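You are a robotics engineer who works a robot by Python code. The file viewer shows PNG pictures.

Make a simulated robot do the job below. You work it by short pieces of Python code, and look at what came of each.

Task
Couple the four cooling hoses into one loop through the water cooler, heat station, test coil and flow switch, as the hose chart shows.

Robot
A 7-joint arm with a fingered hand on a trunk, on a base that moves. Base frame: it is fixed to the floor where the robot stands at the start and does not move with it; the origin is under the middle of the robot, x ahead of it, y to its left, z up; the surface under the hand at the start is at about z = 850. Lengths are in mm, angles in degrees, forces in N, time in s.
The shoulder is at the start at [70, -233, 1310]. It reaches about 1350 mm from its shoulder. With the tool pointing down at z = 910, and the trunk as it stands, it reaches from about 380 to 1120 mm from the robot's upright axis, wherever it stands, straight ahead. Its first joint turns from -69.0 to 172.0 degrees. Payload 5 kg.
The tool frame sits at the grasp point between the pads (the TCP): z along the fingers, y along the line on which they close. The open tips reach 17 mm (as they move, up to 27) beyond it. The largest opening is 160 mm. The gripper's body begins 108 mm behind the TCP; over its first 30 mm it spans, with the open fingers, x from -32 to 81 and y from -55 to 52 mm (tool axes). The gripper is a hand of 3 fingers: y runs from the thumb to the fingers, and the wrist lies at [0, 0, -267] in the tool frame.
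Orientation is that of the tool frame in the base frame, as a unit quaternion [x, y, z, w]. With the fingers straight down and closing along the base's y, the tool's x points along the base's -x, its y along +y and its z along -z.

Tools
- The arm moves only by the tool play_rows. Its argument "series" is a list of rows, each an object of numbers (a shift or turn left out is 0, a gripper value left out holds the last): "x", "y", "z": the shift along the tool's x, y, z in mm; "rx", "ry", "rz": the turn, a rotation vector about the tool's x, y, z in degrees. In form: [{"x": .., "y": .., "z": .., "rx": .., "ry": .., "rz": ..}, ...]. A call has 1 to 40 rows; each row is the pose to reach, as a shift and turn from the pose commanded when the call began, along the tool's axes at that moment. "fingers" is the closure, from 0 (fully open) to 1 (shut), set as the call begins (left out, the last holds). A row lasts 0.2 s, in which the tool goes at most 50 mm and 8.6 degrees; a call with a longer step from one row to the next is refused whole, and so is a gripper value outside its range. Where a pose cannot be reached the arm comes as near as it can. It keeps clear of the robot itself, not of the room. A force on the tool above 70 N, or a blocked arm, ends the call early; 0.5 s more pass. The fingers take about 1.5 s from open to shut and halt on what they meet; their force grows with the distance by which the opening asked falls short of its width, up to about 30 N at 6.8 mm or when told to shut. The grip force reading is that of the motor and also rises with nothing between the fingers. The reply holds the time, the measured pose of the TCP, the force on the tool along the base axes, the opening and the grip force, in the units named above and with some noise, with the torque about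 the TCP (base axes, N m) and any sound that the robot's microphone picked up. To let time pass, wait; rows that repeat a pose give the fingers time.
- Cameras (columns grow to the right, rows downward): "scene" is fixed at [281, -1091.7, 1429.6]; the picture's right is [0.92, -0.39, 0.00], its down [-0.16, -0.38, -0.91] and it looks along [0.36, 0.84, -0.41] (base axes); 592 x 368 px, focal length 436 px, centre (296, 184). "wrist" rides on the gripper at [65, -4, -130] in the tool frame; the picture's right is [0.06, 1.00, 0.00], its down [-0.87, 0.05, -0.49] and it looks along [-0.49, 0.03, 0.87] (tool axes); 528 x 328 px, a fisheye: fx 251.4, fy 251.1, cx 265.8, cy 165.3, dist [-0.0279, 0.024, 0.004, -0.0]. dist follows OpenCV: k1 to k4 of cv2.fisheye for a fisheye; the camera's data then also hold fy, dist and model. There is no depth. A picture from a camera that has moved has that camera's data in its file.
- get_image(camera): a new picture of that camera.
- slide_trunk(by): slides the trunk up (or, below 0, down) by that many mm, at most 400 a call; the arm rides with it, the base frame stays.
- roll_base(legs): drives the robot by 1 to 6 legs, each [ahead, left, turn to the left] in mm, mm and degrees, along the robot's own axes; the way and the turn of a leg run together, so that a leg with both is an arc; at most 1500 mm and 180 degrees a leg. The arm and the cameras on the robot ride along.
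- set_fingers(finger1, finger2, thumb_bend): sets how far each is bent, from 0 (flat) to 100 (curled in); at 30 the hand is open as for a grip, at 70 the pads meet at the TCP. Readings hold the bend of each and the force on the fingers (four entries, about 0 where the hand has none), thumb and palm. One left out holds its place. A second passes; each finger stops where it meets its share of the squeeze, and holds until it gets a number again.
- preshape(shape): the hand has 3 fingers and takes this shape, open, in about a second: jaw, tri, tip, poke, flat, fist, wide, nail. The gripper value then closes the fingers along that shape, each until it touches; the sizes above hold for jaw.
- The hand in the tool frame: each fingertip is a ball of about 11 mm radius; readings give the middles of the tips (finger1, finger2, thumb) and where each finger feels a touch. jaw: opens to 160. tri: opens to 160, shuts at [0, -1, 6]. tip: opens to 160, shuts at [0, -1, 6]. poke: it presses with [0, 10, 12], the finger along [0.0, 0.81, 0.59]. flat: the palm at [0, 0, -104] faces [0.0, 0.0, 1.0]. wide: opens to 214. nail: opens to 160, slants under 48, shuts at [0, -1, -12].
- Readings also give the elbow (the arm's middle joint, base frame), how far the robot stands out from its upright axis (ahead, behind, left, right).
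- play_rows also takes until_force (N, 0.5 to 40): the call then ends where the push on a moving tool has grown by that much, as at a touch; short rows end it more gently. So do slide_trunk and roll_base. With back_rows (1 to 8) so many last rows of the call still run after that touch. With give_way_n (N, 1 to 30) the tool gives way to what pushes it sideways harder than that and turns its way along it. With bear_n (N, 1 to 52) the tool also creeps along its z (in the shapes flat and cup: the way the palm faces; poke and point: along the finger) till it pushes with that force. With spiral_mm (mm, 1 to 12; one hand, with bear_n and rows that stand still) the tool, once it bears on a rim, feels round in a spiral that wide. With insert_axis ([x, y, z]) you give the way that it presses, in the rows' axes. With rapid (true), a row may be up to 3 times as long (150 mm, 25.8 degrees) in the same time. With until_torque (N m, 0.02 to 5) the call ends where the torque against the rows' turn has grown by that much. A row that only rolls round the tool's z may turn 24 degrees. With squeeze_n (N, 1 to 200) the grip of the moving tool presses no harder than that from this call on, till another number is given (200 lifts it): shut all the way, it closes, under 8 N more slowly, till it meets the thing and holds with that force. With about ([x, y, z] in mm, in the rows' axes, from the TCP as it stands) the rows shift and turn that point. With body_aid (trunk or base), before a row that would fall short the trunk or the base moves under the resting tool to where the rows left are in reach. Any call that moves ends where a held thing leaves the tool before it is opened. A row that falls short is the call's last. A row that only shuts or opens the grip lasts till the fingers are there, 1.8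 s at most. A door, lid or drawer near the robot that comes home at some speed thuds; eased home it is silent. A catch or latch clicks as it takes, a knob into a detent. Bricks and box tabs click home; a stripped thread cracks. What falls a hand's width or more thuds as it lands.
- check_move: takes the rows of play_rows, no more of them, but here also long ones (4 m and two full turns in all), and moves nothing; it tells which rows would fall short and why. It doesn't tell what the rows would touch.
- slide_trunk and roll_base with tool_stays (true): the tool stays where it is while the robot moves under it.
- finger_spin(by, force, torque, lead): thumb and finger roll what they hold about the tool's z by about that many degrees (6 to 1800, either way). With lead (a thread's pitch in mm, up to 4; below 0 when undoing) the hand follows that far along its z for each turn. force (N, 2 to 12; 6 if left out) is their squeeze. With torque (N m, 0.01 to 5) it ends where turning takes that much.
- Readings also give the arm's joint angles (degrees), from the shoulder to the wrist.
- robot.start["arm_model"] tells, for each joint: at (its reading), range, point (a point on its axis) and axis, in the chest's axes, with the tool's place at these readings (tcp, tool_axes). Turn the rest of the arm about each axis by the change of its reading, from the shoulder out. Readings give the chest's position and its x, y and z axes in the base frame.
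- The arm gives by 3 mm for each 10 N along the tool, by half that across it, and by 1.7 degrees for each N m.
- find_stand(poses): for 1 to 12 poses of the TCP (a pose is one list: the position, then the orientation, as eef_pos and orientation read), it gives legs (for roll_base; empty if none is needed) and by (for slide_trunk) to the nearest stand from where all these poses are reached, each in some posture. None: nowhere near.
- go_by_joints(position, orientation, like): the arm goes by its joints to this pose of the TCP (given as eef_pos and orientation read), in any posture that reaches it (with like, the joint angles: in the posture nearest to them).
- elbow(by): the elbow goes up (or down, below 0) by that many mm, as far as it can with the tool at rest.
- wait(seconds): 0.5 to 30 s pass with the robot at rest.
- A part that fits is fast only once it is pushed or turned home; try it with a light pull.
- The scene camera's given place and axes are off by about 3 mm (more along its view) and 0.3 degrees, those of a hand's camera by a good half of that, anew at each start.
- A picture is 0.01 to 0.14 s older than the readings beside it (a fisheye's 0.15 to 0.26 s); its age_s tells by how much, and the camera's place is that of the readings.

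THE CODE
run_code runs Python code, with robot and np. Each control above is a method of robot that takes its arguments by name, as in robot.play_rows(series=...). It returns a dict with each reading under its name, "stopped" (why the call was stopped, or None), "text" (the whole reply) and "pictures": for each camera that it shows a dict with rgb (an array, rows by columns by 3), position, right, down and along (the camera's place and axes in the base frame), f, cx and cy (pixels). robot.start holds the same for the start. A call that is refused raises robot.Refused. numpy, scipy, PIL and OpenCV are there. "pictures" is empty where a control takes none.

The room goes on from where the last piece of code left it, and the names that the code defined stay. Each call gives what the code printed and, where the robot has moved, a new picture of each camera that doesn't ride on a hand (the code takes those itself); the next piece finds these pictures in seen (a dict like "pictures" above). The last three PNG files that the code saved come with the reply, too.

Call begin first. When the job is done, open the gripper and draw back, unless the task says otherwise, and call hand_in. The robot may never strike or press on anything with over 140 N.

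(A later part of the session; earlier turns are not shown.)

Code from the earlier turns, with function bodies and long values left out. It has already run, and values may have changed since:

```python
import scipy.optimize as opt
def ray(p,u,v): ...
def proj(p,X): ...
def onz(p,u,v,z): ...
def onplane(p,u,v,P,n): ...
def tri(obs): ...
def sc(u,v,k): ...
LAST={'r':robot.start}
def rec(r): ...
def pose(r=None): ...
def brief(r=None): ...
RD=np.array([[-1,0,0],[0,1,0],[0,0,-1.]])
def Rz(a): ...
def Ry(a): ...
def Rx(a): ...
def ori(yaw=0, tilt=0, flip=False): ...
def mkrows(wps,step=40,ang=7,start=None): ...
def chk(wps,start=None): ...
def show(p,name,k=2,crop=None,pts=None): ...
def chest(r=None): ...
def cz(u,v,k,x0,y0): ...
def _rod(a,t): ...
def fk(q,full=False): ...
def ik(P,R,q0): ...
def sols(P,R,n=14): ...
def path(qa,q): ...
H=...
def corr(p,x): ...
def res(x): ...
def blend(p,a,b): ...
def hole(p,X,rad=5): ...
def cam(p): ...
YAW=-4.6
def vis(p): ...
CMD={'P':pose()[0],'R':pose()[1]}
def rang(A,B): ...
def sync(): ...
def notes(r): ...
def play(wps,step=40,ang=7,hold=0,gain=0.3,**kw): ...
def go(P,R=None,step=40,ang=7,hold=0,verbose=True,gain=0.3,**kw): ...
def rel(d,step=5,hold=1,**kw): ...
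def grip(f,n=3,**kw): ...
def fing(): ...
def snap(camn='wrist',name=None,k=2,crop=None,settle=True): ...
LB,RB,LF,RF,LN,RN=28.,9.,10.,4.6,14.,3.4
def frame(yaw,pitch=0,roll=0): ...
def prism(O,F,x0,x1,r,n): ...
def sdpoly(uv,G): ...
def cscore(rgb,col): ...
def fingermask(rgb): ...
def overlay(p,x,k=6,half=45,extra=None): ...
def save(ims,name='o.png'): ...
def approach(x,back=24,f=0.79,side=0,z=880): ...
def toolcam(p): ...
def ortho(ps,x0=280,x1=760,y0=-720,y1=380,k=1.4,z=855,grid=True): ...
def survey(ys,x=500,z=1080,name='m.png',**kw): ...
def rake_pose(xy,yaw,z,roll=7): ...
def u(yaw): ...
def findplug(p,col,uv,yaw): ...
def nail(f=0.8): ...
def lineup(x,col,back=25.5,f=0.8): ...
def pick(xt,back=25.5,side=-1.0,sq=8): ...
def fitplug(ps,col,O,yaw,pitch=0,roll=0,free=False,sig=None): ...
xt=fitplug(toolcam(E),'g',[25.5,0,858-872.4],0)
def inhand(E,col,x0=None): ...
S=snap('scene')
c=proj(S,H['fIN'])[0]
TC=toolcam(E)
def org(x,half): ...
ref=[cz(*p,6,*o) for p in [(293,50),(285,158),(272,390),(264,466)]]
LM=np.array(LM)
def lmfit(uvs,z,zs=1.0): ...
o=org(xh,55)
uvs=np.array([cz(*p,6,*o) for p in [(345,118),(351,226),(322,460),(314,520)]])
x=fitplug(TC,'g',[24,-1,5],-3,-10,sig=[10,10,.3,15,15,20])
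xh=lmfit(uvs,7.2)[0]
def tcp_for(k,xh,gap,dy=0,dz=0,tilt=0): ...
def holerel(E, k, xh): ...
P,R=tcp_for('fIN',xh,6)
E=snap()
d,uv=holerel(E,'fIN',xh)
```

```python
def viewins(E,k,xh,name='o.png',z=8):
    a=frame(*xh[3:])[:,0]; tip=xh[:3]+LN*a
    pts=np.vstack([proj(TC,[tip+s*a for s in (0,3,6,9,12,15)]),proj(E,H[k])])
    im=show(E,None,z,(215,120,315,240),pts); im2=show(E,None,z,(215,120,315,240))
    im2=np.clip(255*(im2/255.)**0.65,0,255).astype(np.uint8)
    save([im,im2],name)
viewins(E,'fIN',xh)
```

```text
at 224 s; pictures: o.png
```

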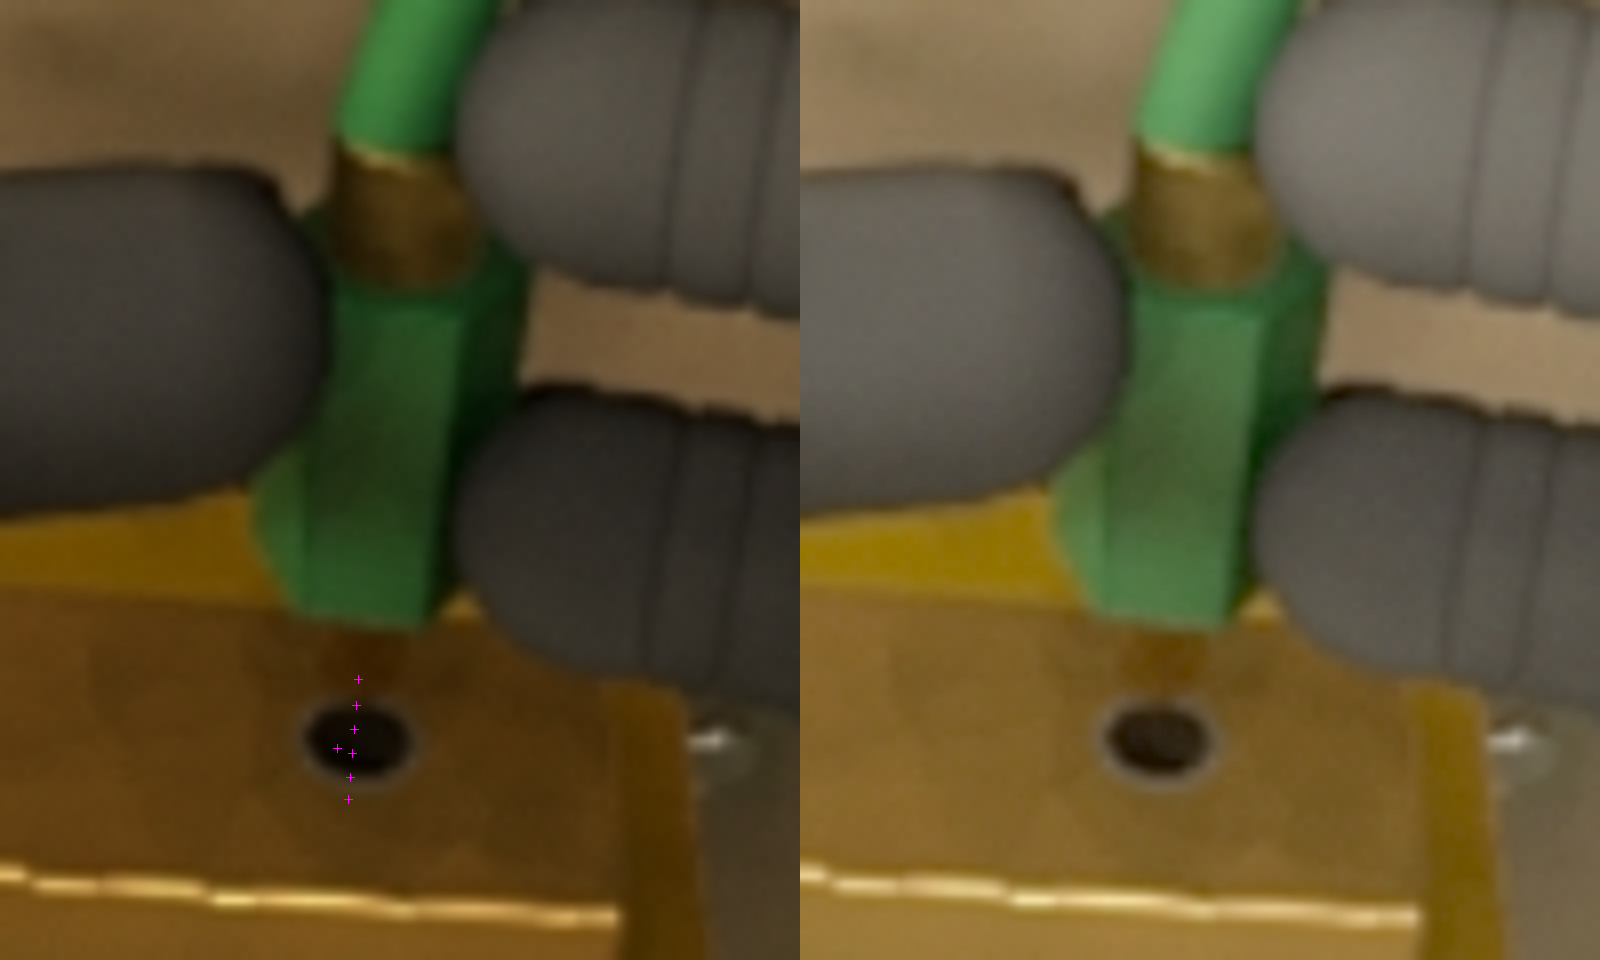

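```python
def along(k): 
    tip=pose()[0]+pose()[1]@RD@(xh[:3]+LN*frame(*xh[3:])[:,0]); return frame(YAW).T@(tip-H[k])
def force():
    r=rec(robot.wait(seconds=0.7)); F=np.array(r.get('mean force',r['ft_force'])); return frame(YAW).T@F
r=rel(14*u(YAW),step=1,hold=1,until_force=4); print(along('fIN'),force()); fing()
E=snap(); viewins(E,'fIN',xh)
```

```text
NOTE ["stopped in row 12: the force on the tool changed by as much as was asked; the commanded pose now lies on the row's line, as far along as the tool got"]
t 227.1 pos [631.1, -340.6, 902.9] F [0.4, 1.8, 1.2] M [-0.02, -0.06, -0.01] w 6.2 gf 19.9 J [109.7, 56.6, -123.1, 125.1, -68.1, -7.5, 68.3] stop stopped in row 12: the force on the tool changed by as much as was asked; the commanded pose now lies on the row's line, as far along as the tool got
[ 4.37  1.15 -0.18] [0.26 1.43 0.8 ]
w 6.2 gf 20.3 tips [[14.8, 11.8, -10.8], [-16.1, 13.9, -11.9], [-0.4, -16.5, -13.3]] ff [6.3, 9.8, 0.0, 0.0, 18.7, 0.0] touch [[13.4, 4.1, -9.3], [-15.9, 5.8, -6.2], [-2.1, -9.2, -6.9]] F [1.1, 1.7, 1.2]
at 228 s; pictures: scene, o.png
```

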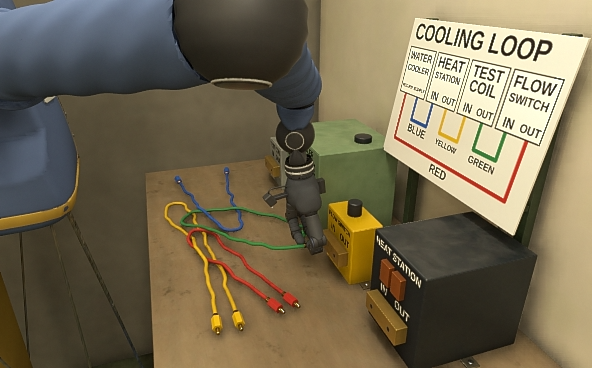

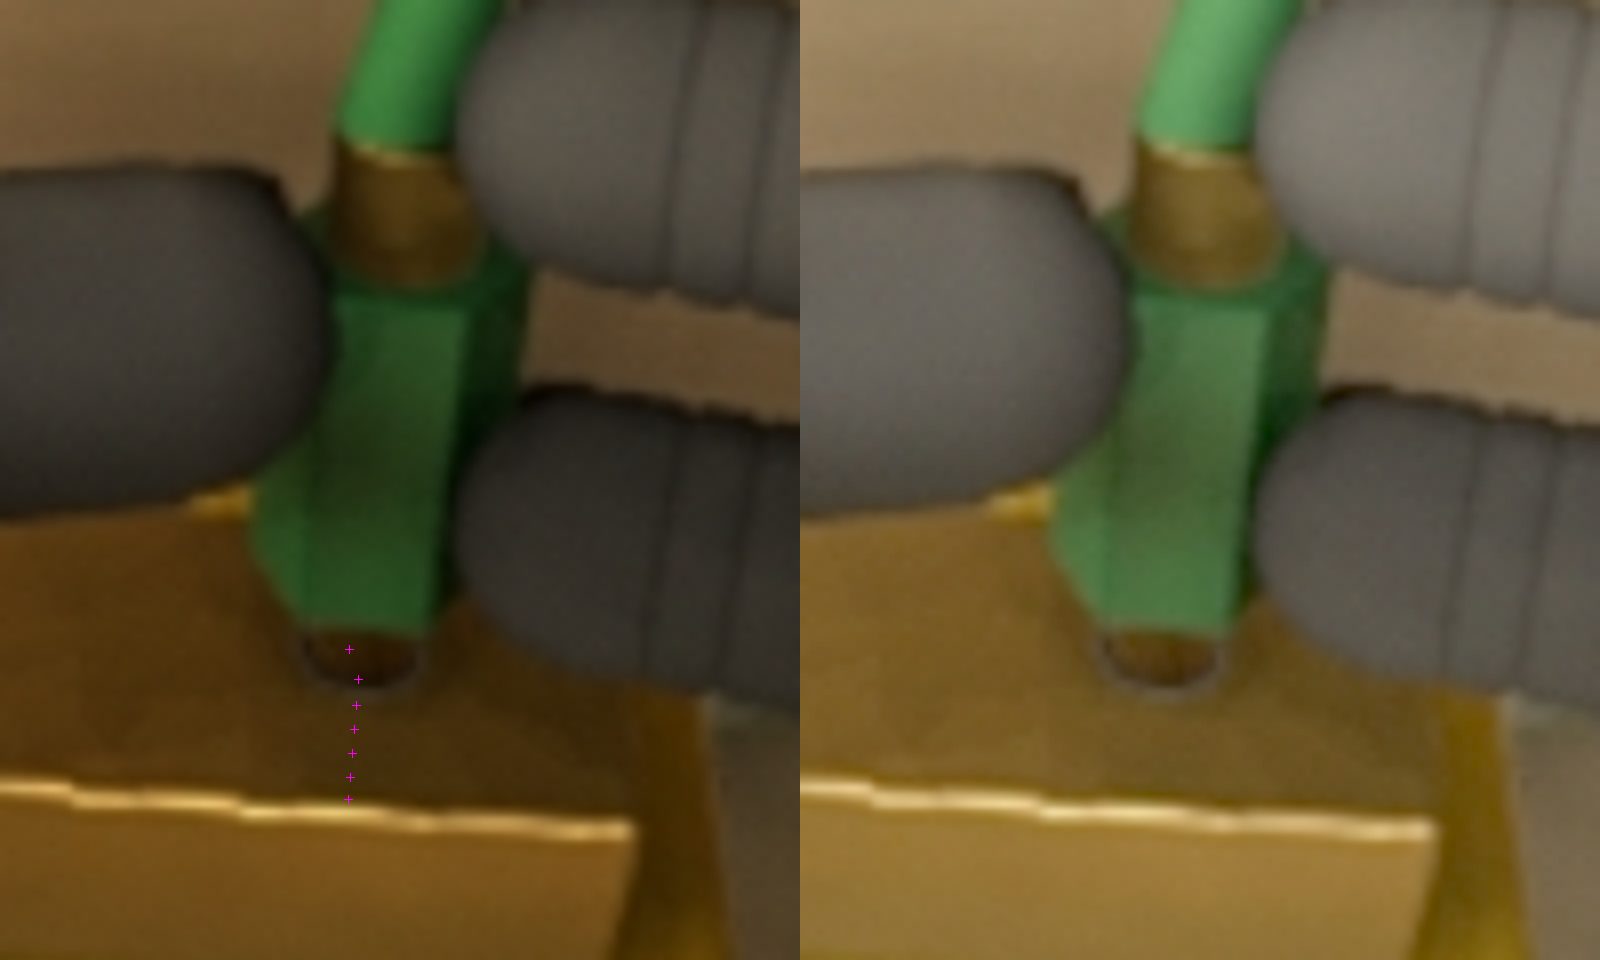

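```python
rel([0,0,0.4]+0.3*u(YAW+90),step=1,hold=0,verbose=False)
r=rel(13*u(YAW),step=1,hold=1,until_force=15); print(along('fIN'),force()); fing()
E=snap(); viewins(E,'fIN',xh)
```

```text
NOTE ["stopped in row 13: the force on the tool changed by as much as was asked; the commanded pose now lies on the row's line, as far along as the tool got"]
t 232.1 pos [635.7, -341.3, 903.0] F [-1.5, 1.3, 2.1] M [-0.01, -0.04, -0.04] w 5.8 gf 20.3 J [109.4, 56.5, -122.7, 124.3, -68.3, -7.2, 67.8] stop stopped in row 13: the force on the tool changed by as much as was asked; the commanded pose now lies on the row's line, as far along as the tool got
[ 9.02  0.9  -0.16] [-1.68  0.4   1.87]
w 5.8 gf 20.0 tips [[14.8, 11.8, -10.8], [-16.1, 13.9, -11.9], [-0.4, -16.5, -13.3]] ff [7.4, 10.3, 0.0, 0.0, 19.4, 0.1] touch [[14.5, 4.0, -9.4], [-16.2, 7.4, -6.2], [-1.8, -8.9, -5.9]] F [-0.7, 1.0, 1.2]
at 233 s; pictures: scene, o.png
```

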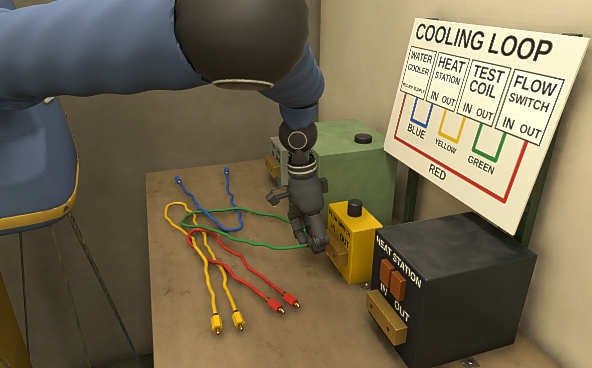

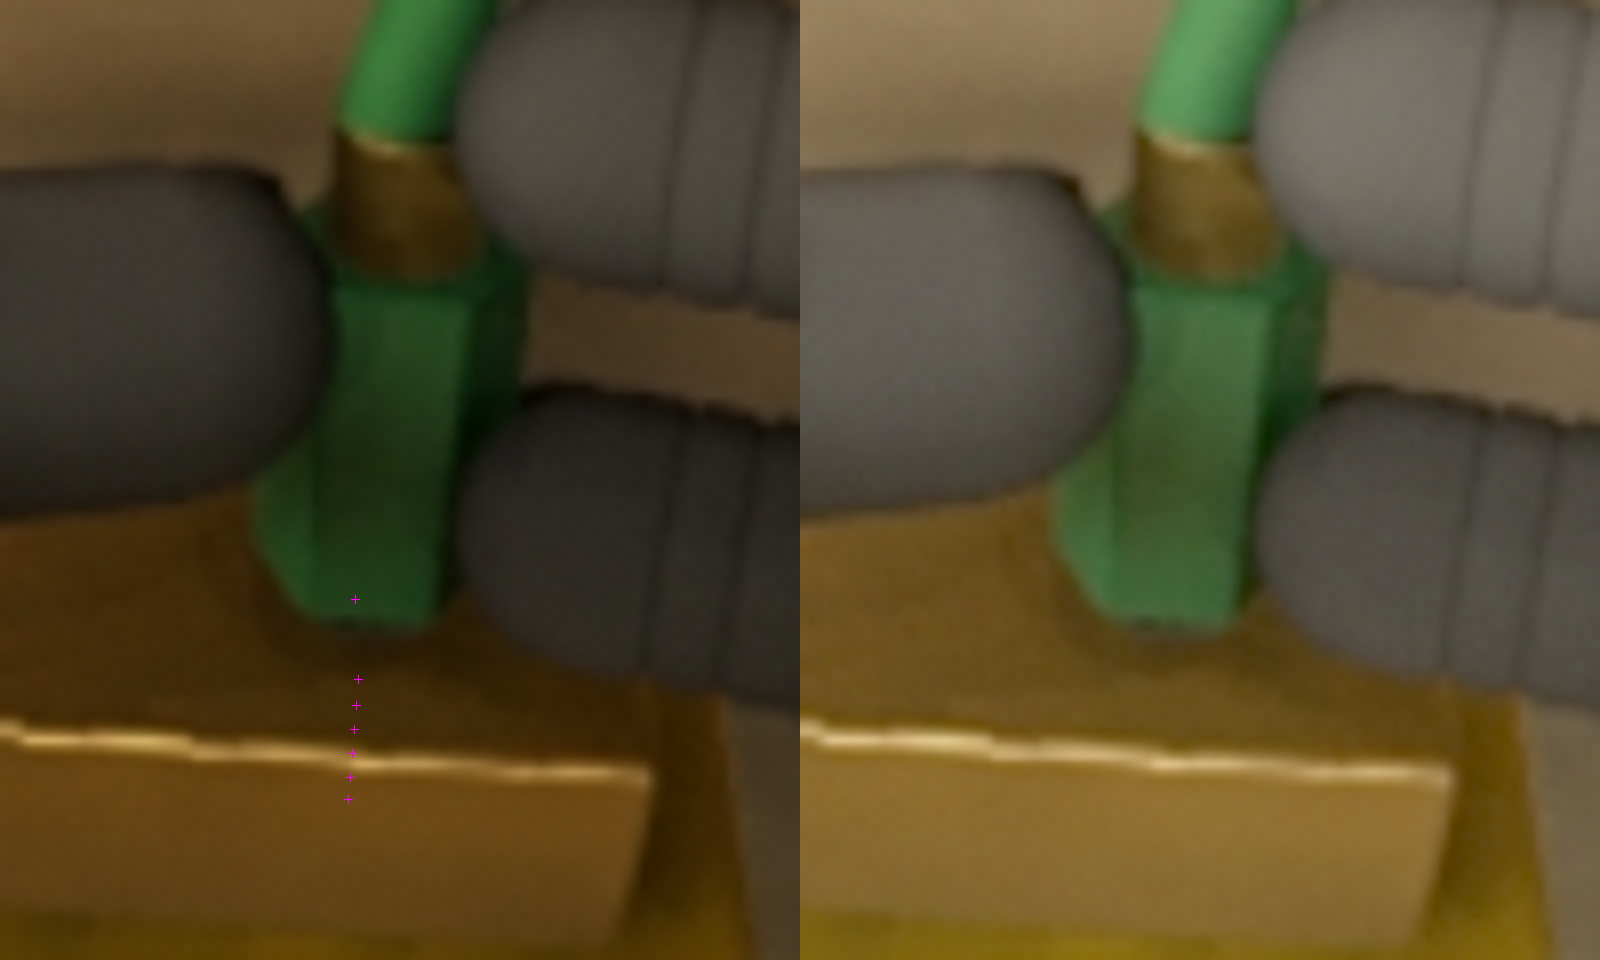

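```python
def edge_v(E):
    g=E['rgb'][190:240,235:275].astype(float).sum(2).mean(1); i=g.argmax(); w=np.clip(g[max(i-2,0):i+3]-np.median(g),0,None); return round(190+max(i-2,0)+(w*np.arange(len(w))).sum()/w.sum(),2)
print(edge_v(E))
grip(1.0,3,squeeze_n=26)
for i in range(9):
    r=rel(1.3*u(YAW),step=2,hold=2,verbose=False); F=frame(YAW).T@np.array(r.get('mean force',r['ft_force']))
    E=snap(settle=False); print(i,along('fIN'),F,r['moment'],r['finger forces'],edge_v(E))
    if -F[0]>26 or notes(r): break
fing(); E=snap(); viewins(E,'fIN',xh)
```

```text
214.35
0 [ 9.01  0.95 -0.16] [-7.67 -0.65  2.16] [-0.03, -0.07, -0.09] [9.7, 12.7, 0.0, 0.0, 25.8, 0.0] 214.23
1 [ 9.1   0.96 -0.26] [-10.94  -0.41   2.66] [-0.02, -0.12, -0.07] [9.9, 12.8, 0.0, 0.0, 26.5, 0.0] 214.27
2 [ 9.23  0.87 -0.43] [-14.38   0.7    2.68] [0.01, -0.11, -0.1] [9.9, 13.3, 0.0, 0.0, 26.7, 0.0] 214.26
3 [ 9.51  1.1  -0.63] [-16.94  -0.41   3.22] [0.0, -0.21, -0.07] [10.2, 13.6, 0.0, 0.0, 27.8, 0.0] 214.25
4 [13.76  0.9  -1.11] [-17.97  -0.32   2.38] [0.0, -0.12, -0.09] [10.5, 13.5, 0.1, 0.0, 28.5, 0.0] 212.19
  NOTE ['heard: snap']
5 [14.93  1.03 -0.23] [-13.63  -0.18   0.73] [0.0, -0.11, -0.07] [10.2, 13.9, 0.0, 0.0, 27.7, 0.0] 209.3
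w 5.5 gf 25.8 tips [[14.6, 11.7, -11.1], [-16.1, 13.9, -11.9], [-0.4, -16.5, -13.3]] ff [10.2, 13.9, 0.0, 0.0, 27.7, 0.0] touch [[14.2, 3.9, -8.8], [-17.5, 6.9, -4.8], [-3.0, -9.0, -6.2]] F [-13.5, 1.4, 0.7]
at 239 s; pictures: scene, o.png
```

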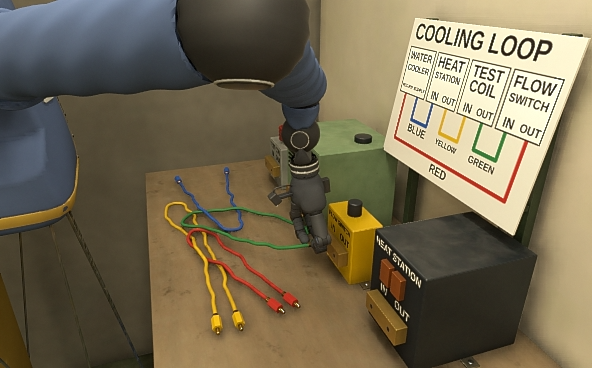

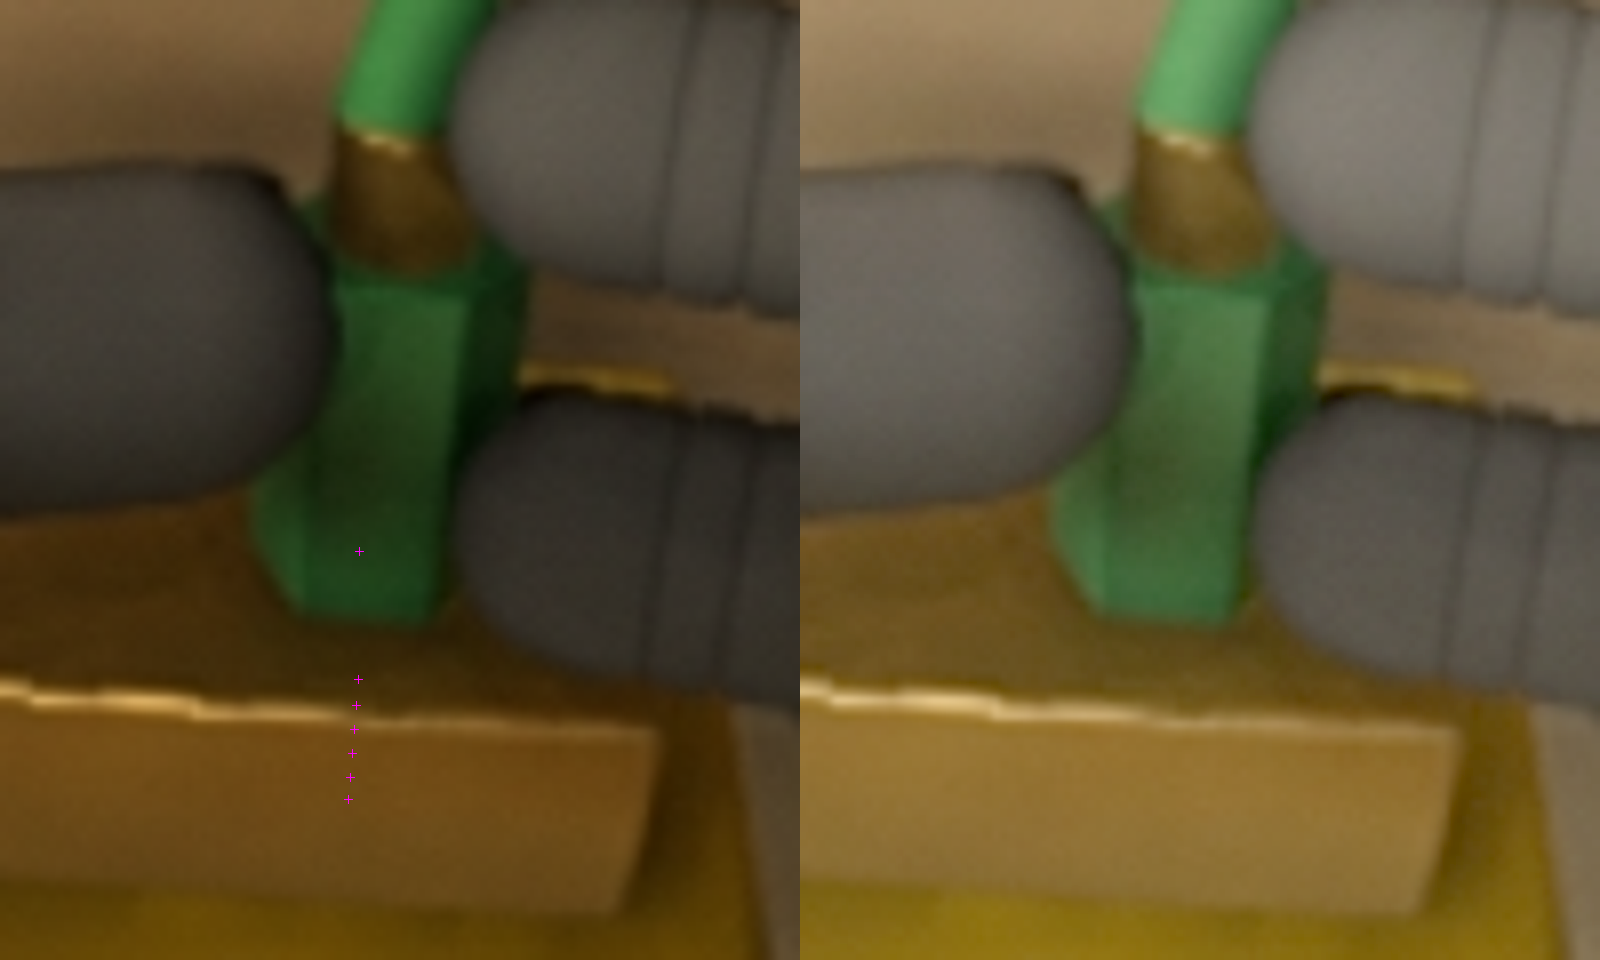

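```python
def stepF(d,k):
    r=rel(d*u(YAW),step=2,hold=2,verbose=False); F=frame(YAW).T@np.array(r.get('mean force',r['ft_force']))
    E=snap(settle=False); print('%+.1f'%d,along(k),F,edge_v(E)); return F,r
for i in range(2): stepF(1.3,'fIN')
for i in range(10):
    F,r=stepF(-1.8,'fIN')
    if F[0]>4: break
stepF(1.5,'fIN'); fing()
```

```text
+1.3 [15.06  0.91 -0.21] [-16.65   1.35   0.81] 209.08
+1.3 [15.15  0.94 -0.31] [-20.46   0.18   2.06] 208.97
-1.8 [15.14  1.01 -0.34] [-15.65   0.28   4.33] 209.13
-1.8 [15.03  1.01 -0.26] [-8.59  0.75  3.43] 209.22
-1.8 [14.93  1.2  -0.04] [-4.95 -1.06  0.99] 209.08
-1.8 [14.8   1.31 -0.06] [ 1.44 -2.57  1.54] 209.26
-1.8 [14.48  1.48  0.03] [ 7.33 -1.65  1.85] 209.49
+1.5 [14.5   1.35  0.03] [4.14 0.32 0.22] 209.5
w 5.1 gf 26.2 tips [[14.6, 11.7, -11.1], [-16.1, 13.9, -11.9], [-0.4, -16.5, -13.3]] ff [9.7, 13.0, 0.0, 0.0, 27.9, 0.0] touch [[12.6, 3.3, -8.8], [-16.6, 5.6, -4.4], [-2.8, -9.3, -6.1]] F [3.9, -0.1, 1.6]
at 244 s; pictures: scene
```

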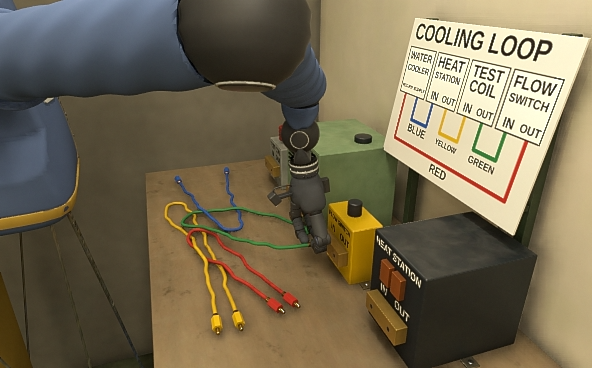

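```python
stepF(3,'fIN'); stepF(-1.2,'fIN')
def release(f=0.76):
    grip(f,6,squeeze_n=200); fing()
    rel(-3*u(YAW),step=3,hold=0,verbose=False)
    r=rel([0,0,35]-3*u(YAW),step=4,hold=0,until_force=6); fing()
    if not r['stopped']: rel([0,0,45]-30*u(YAW),step=15)
release()
E=snap()
rec(robot.preshape(shape='jaw'))
SV=survey([-380,-200,0,200],x=520)
show(E,'e.png',2);
```

```text
+3.0 [14.6   1.36 -0.27] [-3.   -0.24  3.16] 209.83
-1.2 [14.6   1.36 -0.27] [-4.   -0.84  4.25] 209.86
w 38.2 gf 0.1 tips [[15.2, 30.5, -10.9], [-15.0, 29.4, -12.4], [0.8, -31.3, -12.9]] ff [0.0, 0.0, 0.0, 0.1, 0.0, 0.0] touch None F [0.8, 0.2, 0.0]
t 252.0 pos [636.3, -340.5, 936.7] F [0.6, -0.3, -0.4] M [0.02, 0.0, 0.01] w 38.2 gf 0.1 J [111.3, 57.1, -120.2, 125.3, -71.4, -4.4, 68.6] stop None
w 38.2 gf 0.1 tips [[15.2, 30.5, -10.9], [-15.0, 29.4, -12.4], [0.8, -31.3, -12.9]] ff [0.1, 0.0, 0.0, 0.0, 0.1, 0.0] touch None F [0.6, -0.3, -0.4]
t 253.4 pos [607.5, -337.3, 983.0] F [1.0, -0.3, 0.1] M [0.0, -0.01, 0.03] w 38.2 gf 0.0 J [115.8, 58.9, -118.7, 130.2, -74.9, -1.1, 72.3] stop None
at 265 s; pictures: scene, m.png, e.png
```

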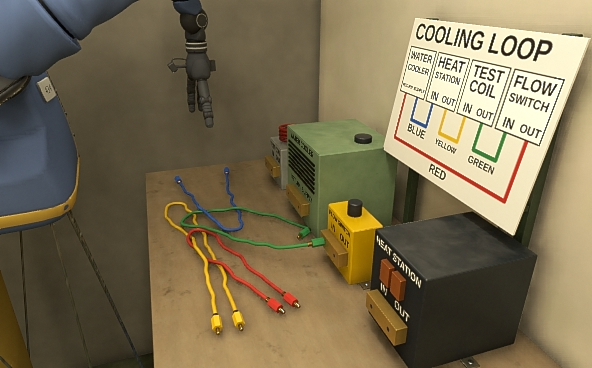

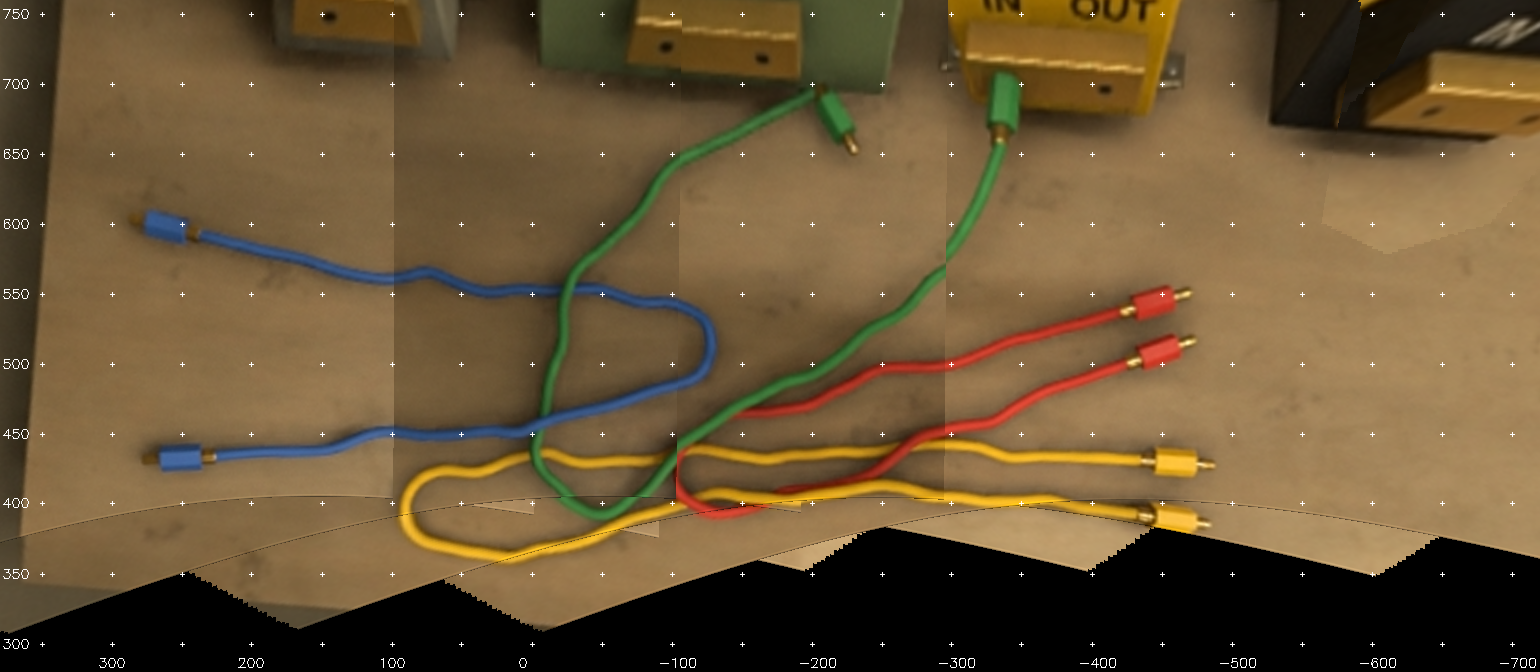

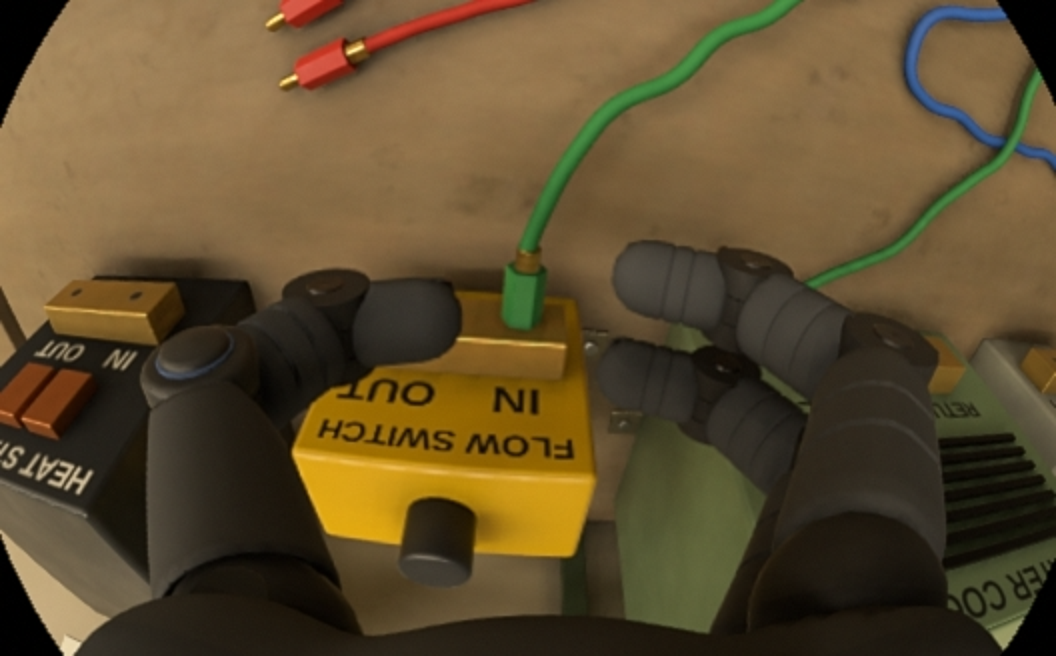

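```python
P,R=rake_pose((640,-66),-52,880)
print(P,chk([(P+[0,0,100],R),(P,R),(P+[0,0,-30],R),(P+[-70,-30,-30],R)]))
go([540,0,1060],ori(-20)); go(P+[0,0,80],R); go(P,R,hold=2)
def tipsview(E,name='e.png'):
    tips=np.array(LAST['r']['fingertips']); T=CMD['P']+tips@CMD['R'].T; print(T); T[:,2]=856
    show(E,name,3,None,proj(E,T))
E=snap(); tipsview(E)
```

```text
[ 570.   -120.69  908.46] every row is in reach
fingertips at the last pose, as now bent (base frame): [[559.0, -89.0, 864.0], [577.0, -113.0, 864.0], [426.0, -211.0, 888.0]]
t 266.8 pos [540.4, -0.8, 1058.7] F [0.5, -1.1, 0.6] M [-0.01, -0.03, 0.01] w 159.8 gf 0.1 J [120.5, 20.6, -110.2, 129.3, -65.6, 16.4, 127.0] stop None
t 268.4 pos [572.3, -123.3, 989.4] F [-0.2, -0.1, -0.3] M [0.01, 0.02, 0.02] w 159.8 gf 0.0 J [116.0, 29.4, -118.0, 126.4, -69.6, 15.2, 144.7] stop None
t 269.6 pos [569.2, -119.0, 906.2] F [0.1, 0.4, -0.4] M [-0.01, 0.01, -0.05] w 159.8 gf 0.0 J [109.1, 27.6, -121.3, 124.7, -66.9, 7.3, 144.5] stop None
[[ 631.22  -53.62  890.2 ]
 [ 649.17  -77.16  890.57]
 [ 497.38 -177.27  913.6 ]]
at 270 s; pictures: scene, e.png
```

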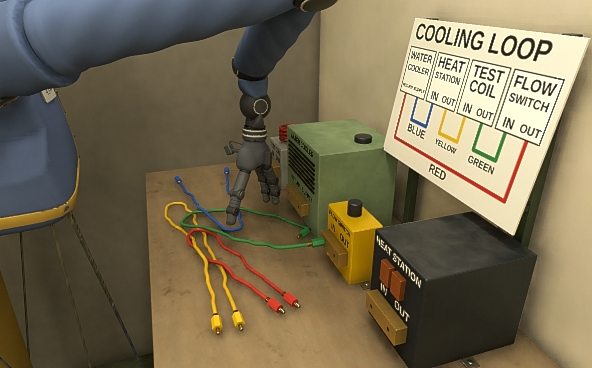

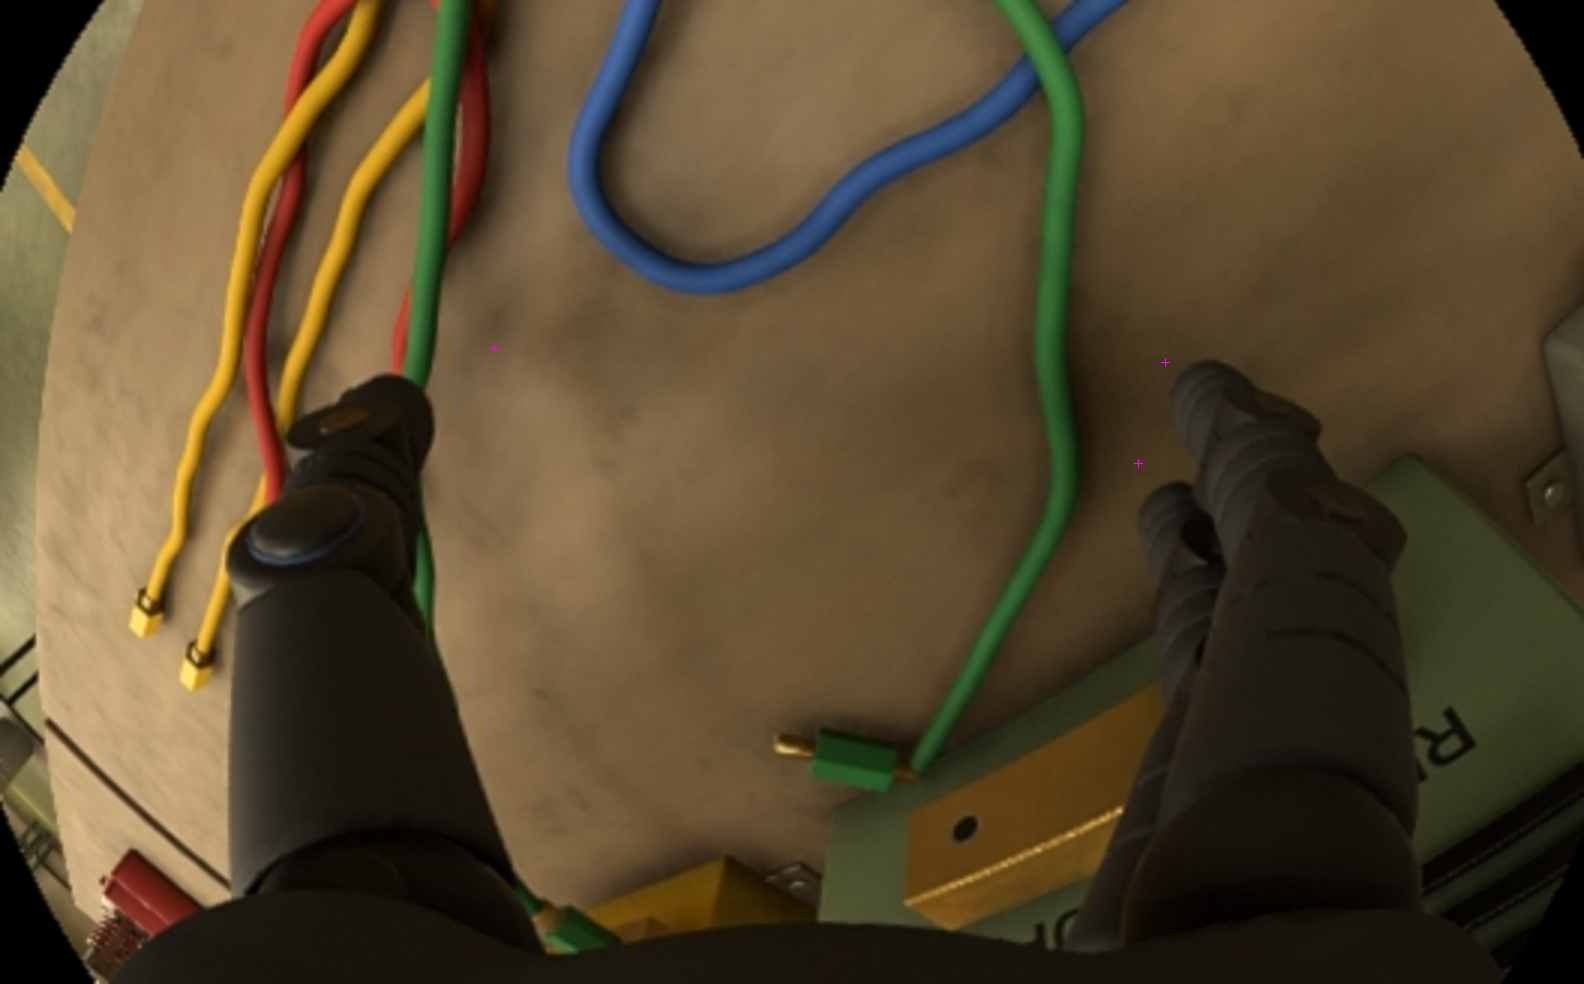

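```python
a=onz(E,*sc(1062,180,3),854); b=onz(E,*sc(1048,330,3),854); print(a,b)
yw=np.degrees(np.arctan2(*(b-a)[1::-1])); m=a+(b-a)*0.45; print(m,yw)
rel([-30,-10,30],step=15,verbose=False)
go([m[0]-20,m[1]-10,930],ori(yw),verbose=False); nail(0.84)
r=go([m[0],m[1],872],ori(yw),step=8,hold=1,until_force=4)
E=snap(); tipsview(E)
```

```text
[578.41 -42.7  854.  ] [603.76 -71.47 854.  ]
[589.82 -55.65 854.  ] -48.62173070517748
t 278.6 pos [589.7, -58.1, 873.1] F [-0.2, 0.6, -0.6] M [-0.01, -0.02, -0.03] w 26.8 gf 0.0 J [105.0, 24.0, -120.2, 122.7, -62.9, -0.8, 143.6] stop None
[[597.65 -28.97 884.62]
 [616.92 -52.24 883.49]
 [571.69 -73.65 885.26]]
at 279 s; pictures: scene, e.png
```

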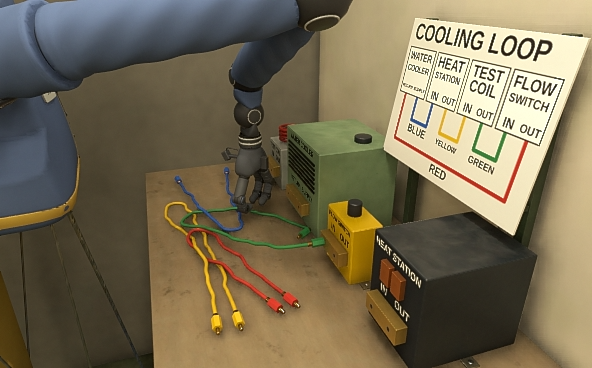

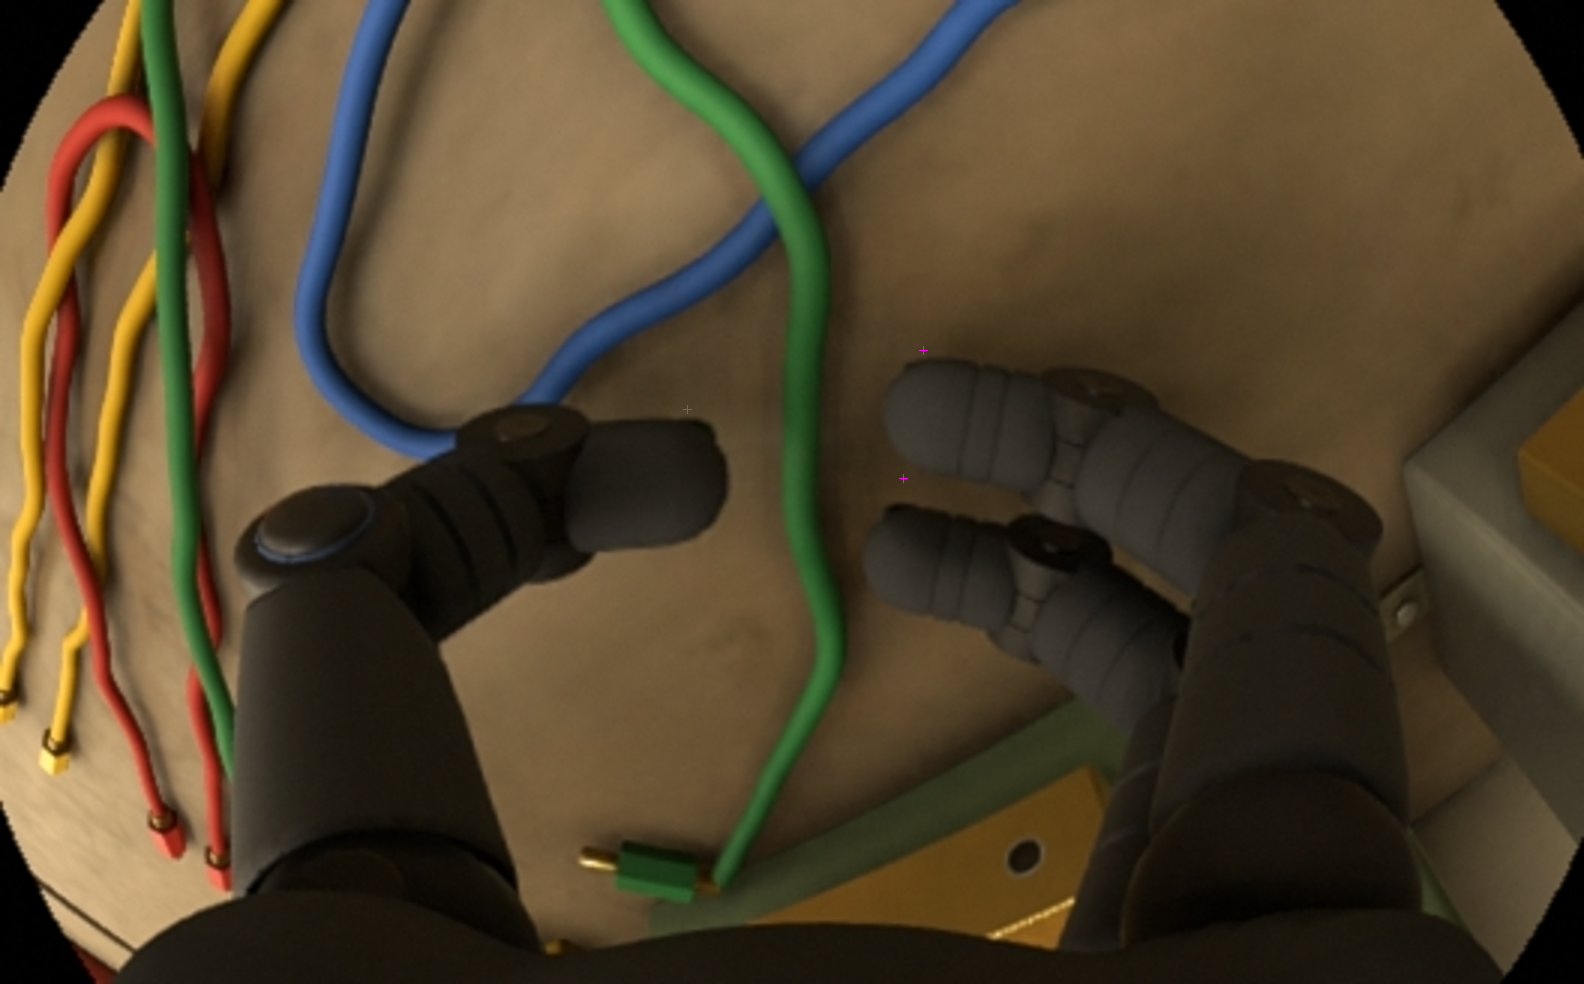

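```python
rel(5*u(yw),verbose=False)
rel([0,0,-12],step=6,hold=0,verbose=False)
r=rel([0,0,-16],step=1.5,hold=0,until_force=2.5); fing()
r=rec(robot.play_rows(series=[{}]*8,fingers=1.0,squeeze_n=8,bear_n=3)); sync(); fing()
rel([0,0,10],step=5); fing(); E1=snap()
if not LAST['r']['stopped']:
    rel([-45,65,0],step=8); fing()
E2=snap(); save([show(e,None,2,(80,0,450,328)) for e in (E1,E2)])
```

```text
NOTE ["stopped in row 11: the force on the tool changed by as much as was asked; the commanded pose now lies on the row's line, as far along as the tool got"]
t 283.2 pos [592.3, -59.4, 848.8] F [-0.3, -0.1, 1.5] M [-0.03, -0.01, 0.01] w 25.8 gf 0.1 J [103.3, 23.9, -121.3, 121.5, -61.9, -2.5, 142.4] stop stopped in row 11: the force on the tool changed by as much as was asked; the commanded pose now lies on the row's line, as far along as the tool got
w 25.8 gf 0.1 tips [[14.4, 23.0, -12.3], [-14.8, 23.1, -11.2], [0.6, -24.2, -12.6]] ff [0.8, 0.1, 0.1, 0.0, 0.2, 0.0] touch [[14.2, 19.2, -1.0], None, None] F [-0.3, -0.1, 1.5]
w 1.5 gf 8.4 tips [[15.1, 9.5, -10.8], [-15.3, 8.5, -10.7], [-0.2, -16.8, -13.0]] ff [0.0, 0.4, 0.0, 0.0, 0.1, 0.0] touch [None, [-15.1, 7.5, -0.9], None] F [0.4, 0.6, 0.8]
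t 286.4 pos [592.1, -59.7, 859.5] F [-0.2, -0.6, -0.8] M [0.0, -0.03, 0.02] w 1.2 gf 7.8 J [104.0, 24.0, -120.7, 121.8, -62.5, -1.7, 142.7] stop None
w 1.2 gf 7.8 tips [[15.1, 9.5, -10.8], [-15.3, 8.5, -10.7], [-0.2, -16.8, -13.0]] ff [0.0, 0.1, 0.1, 0.1, 0.0, 0.1] touch None F [-0.2, -0.6, -0.8]
t 289.5 pos [548.5, 5.4, 859.6] F [-0.1, 0.0, -0.5] M [-0.01, 0.02, 0.04] w 1.1 gf 7.7 J [102.9, 17.2, -117.7, 124.1, -63.7, -2.6, 152.0] stop None
w 1.1 gf 7.7 tips [[15.1, 9.2, -11.2], [-15.3, 8.5, -10.7], [-0.2, -16.8, -13.0]] ff [0.0, 0.1, 0.0, 0.0, 0.0, 0.0] touch None F [-0.1, 0.0, -0.5]
at 290 s; pictures: scene, o.png
```

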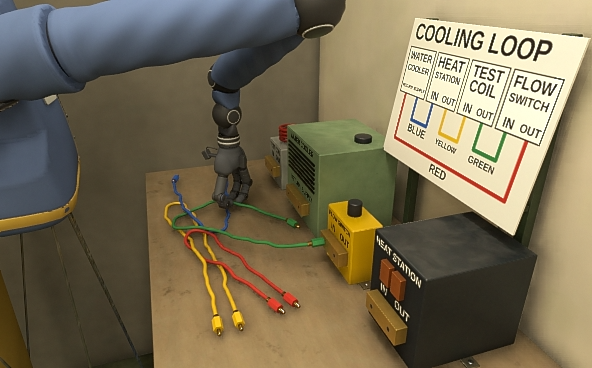

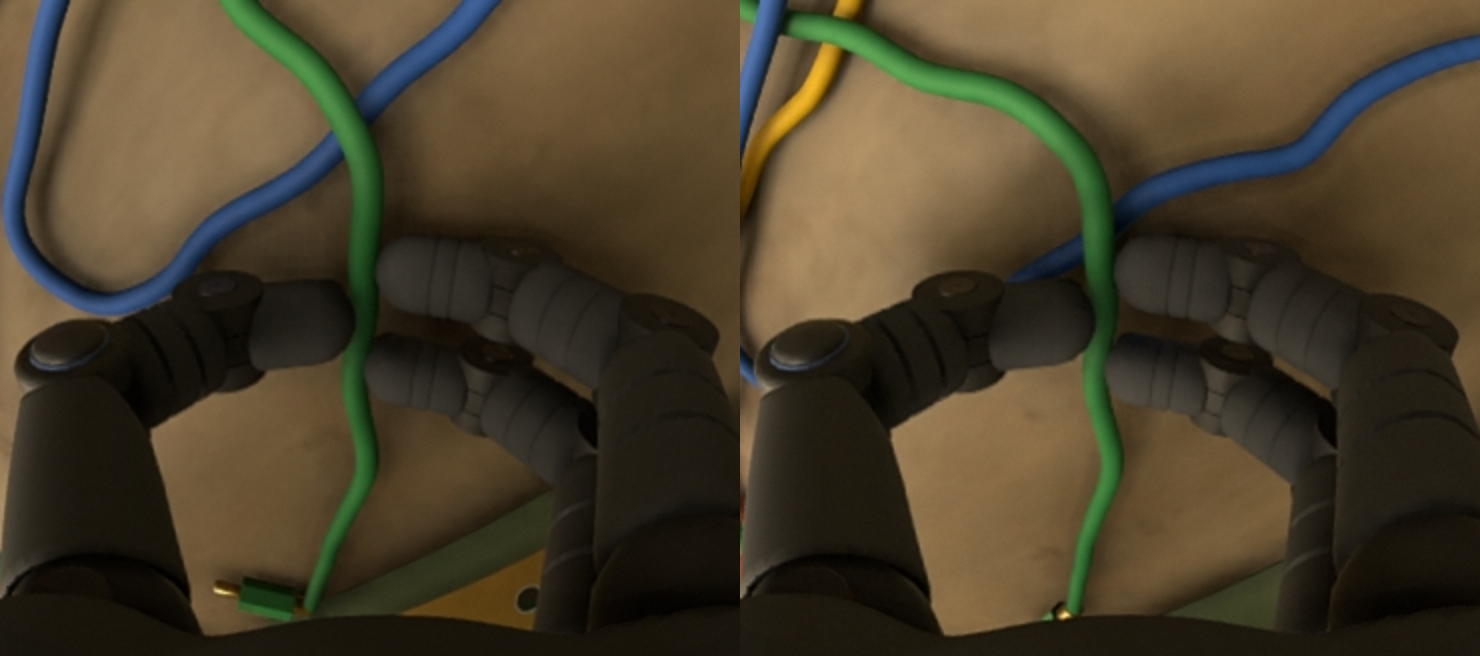

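```python
rel([0,0,12],step=6,verbose=False)
go([510,70,872],ori(-30),step=8,ang=2.5,hold=1)
S1=snap('scene')
go([470,120,872],ori(-8),step=8,ang=2.5,hold=1)
S2=snap('scene'); E=snap()
save([show(S1,None,4,(130,130,350,290)),show(S2,None,4,(130,130,350,290))]); show(E,'e.png',2);
```

```text
t 293.5 pos [511.4, 68.4, 871.1] F [1.3, -0.3, -0.1] M [0.01, -0.01, 0.06] w 0.8 gf 8.4 J [103.3, 9.3, -116.0, 124.4, -63.2, -2.2, 141.6] stop None
t 295.7 pos [469.4, 120.0, 871.6] F [0.9, -0.3, 0.0] M [0.01, 0.01, 0.08] w 0.2 gf 7.7 J [103.5, 2.5, -114.7, 124.8, -62.6, -2.5, 126.7] stop None
at 296 s; pictures: scene, o.png, e.png
```

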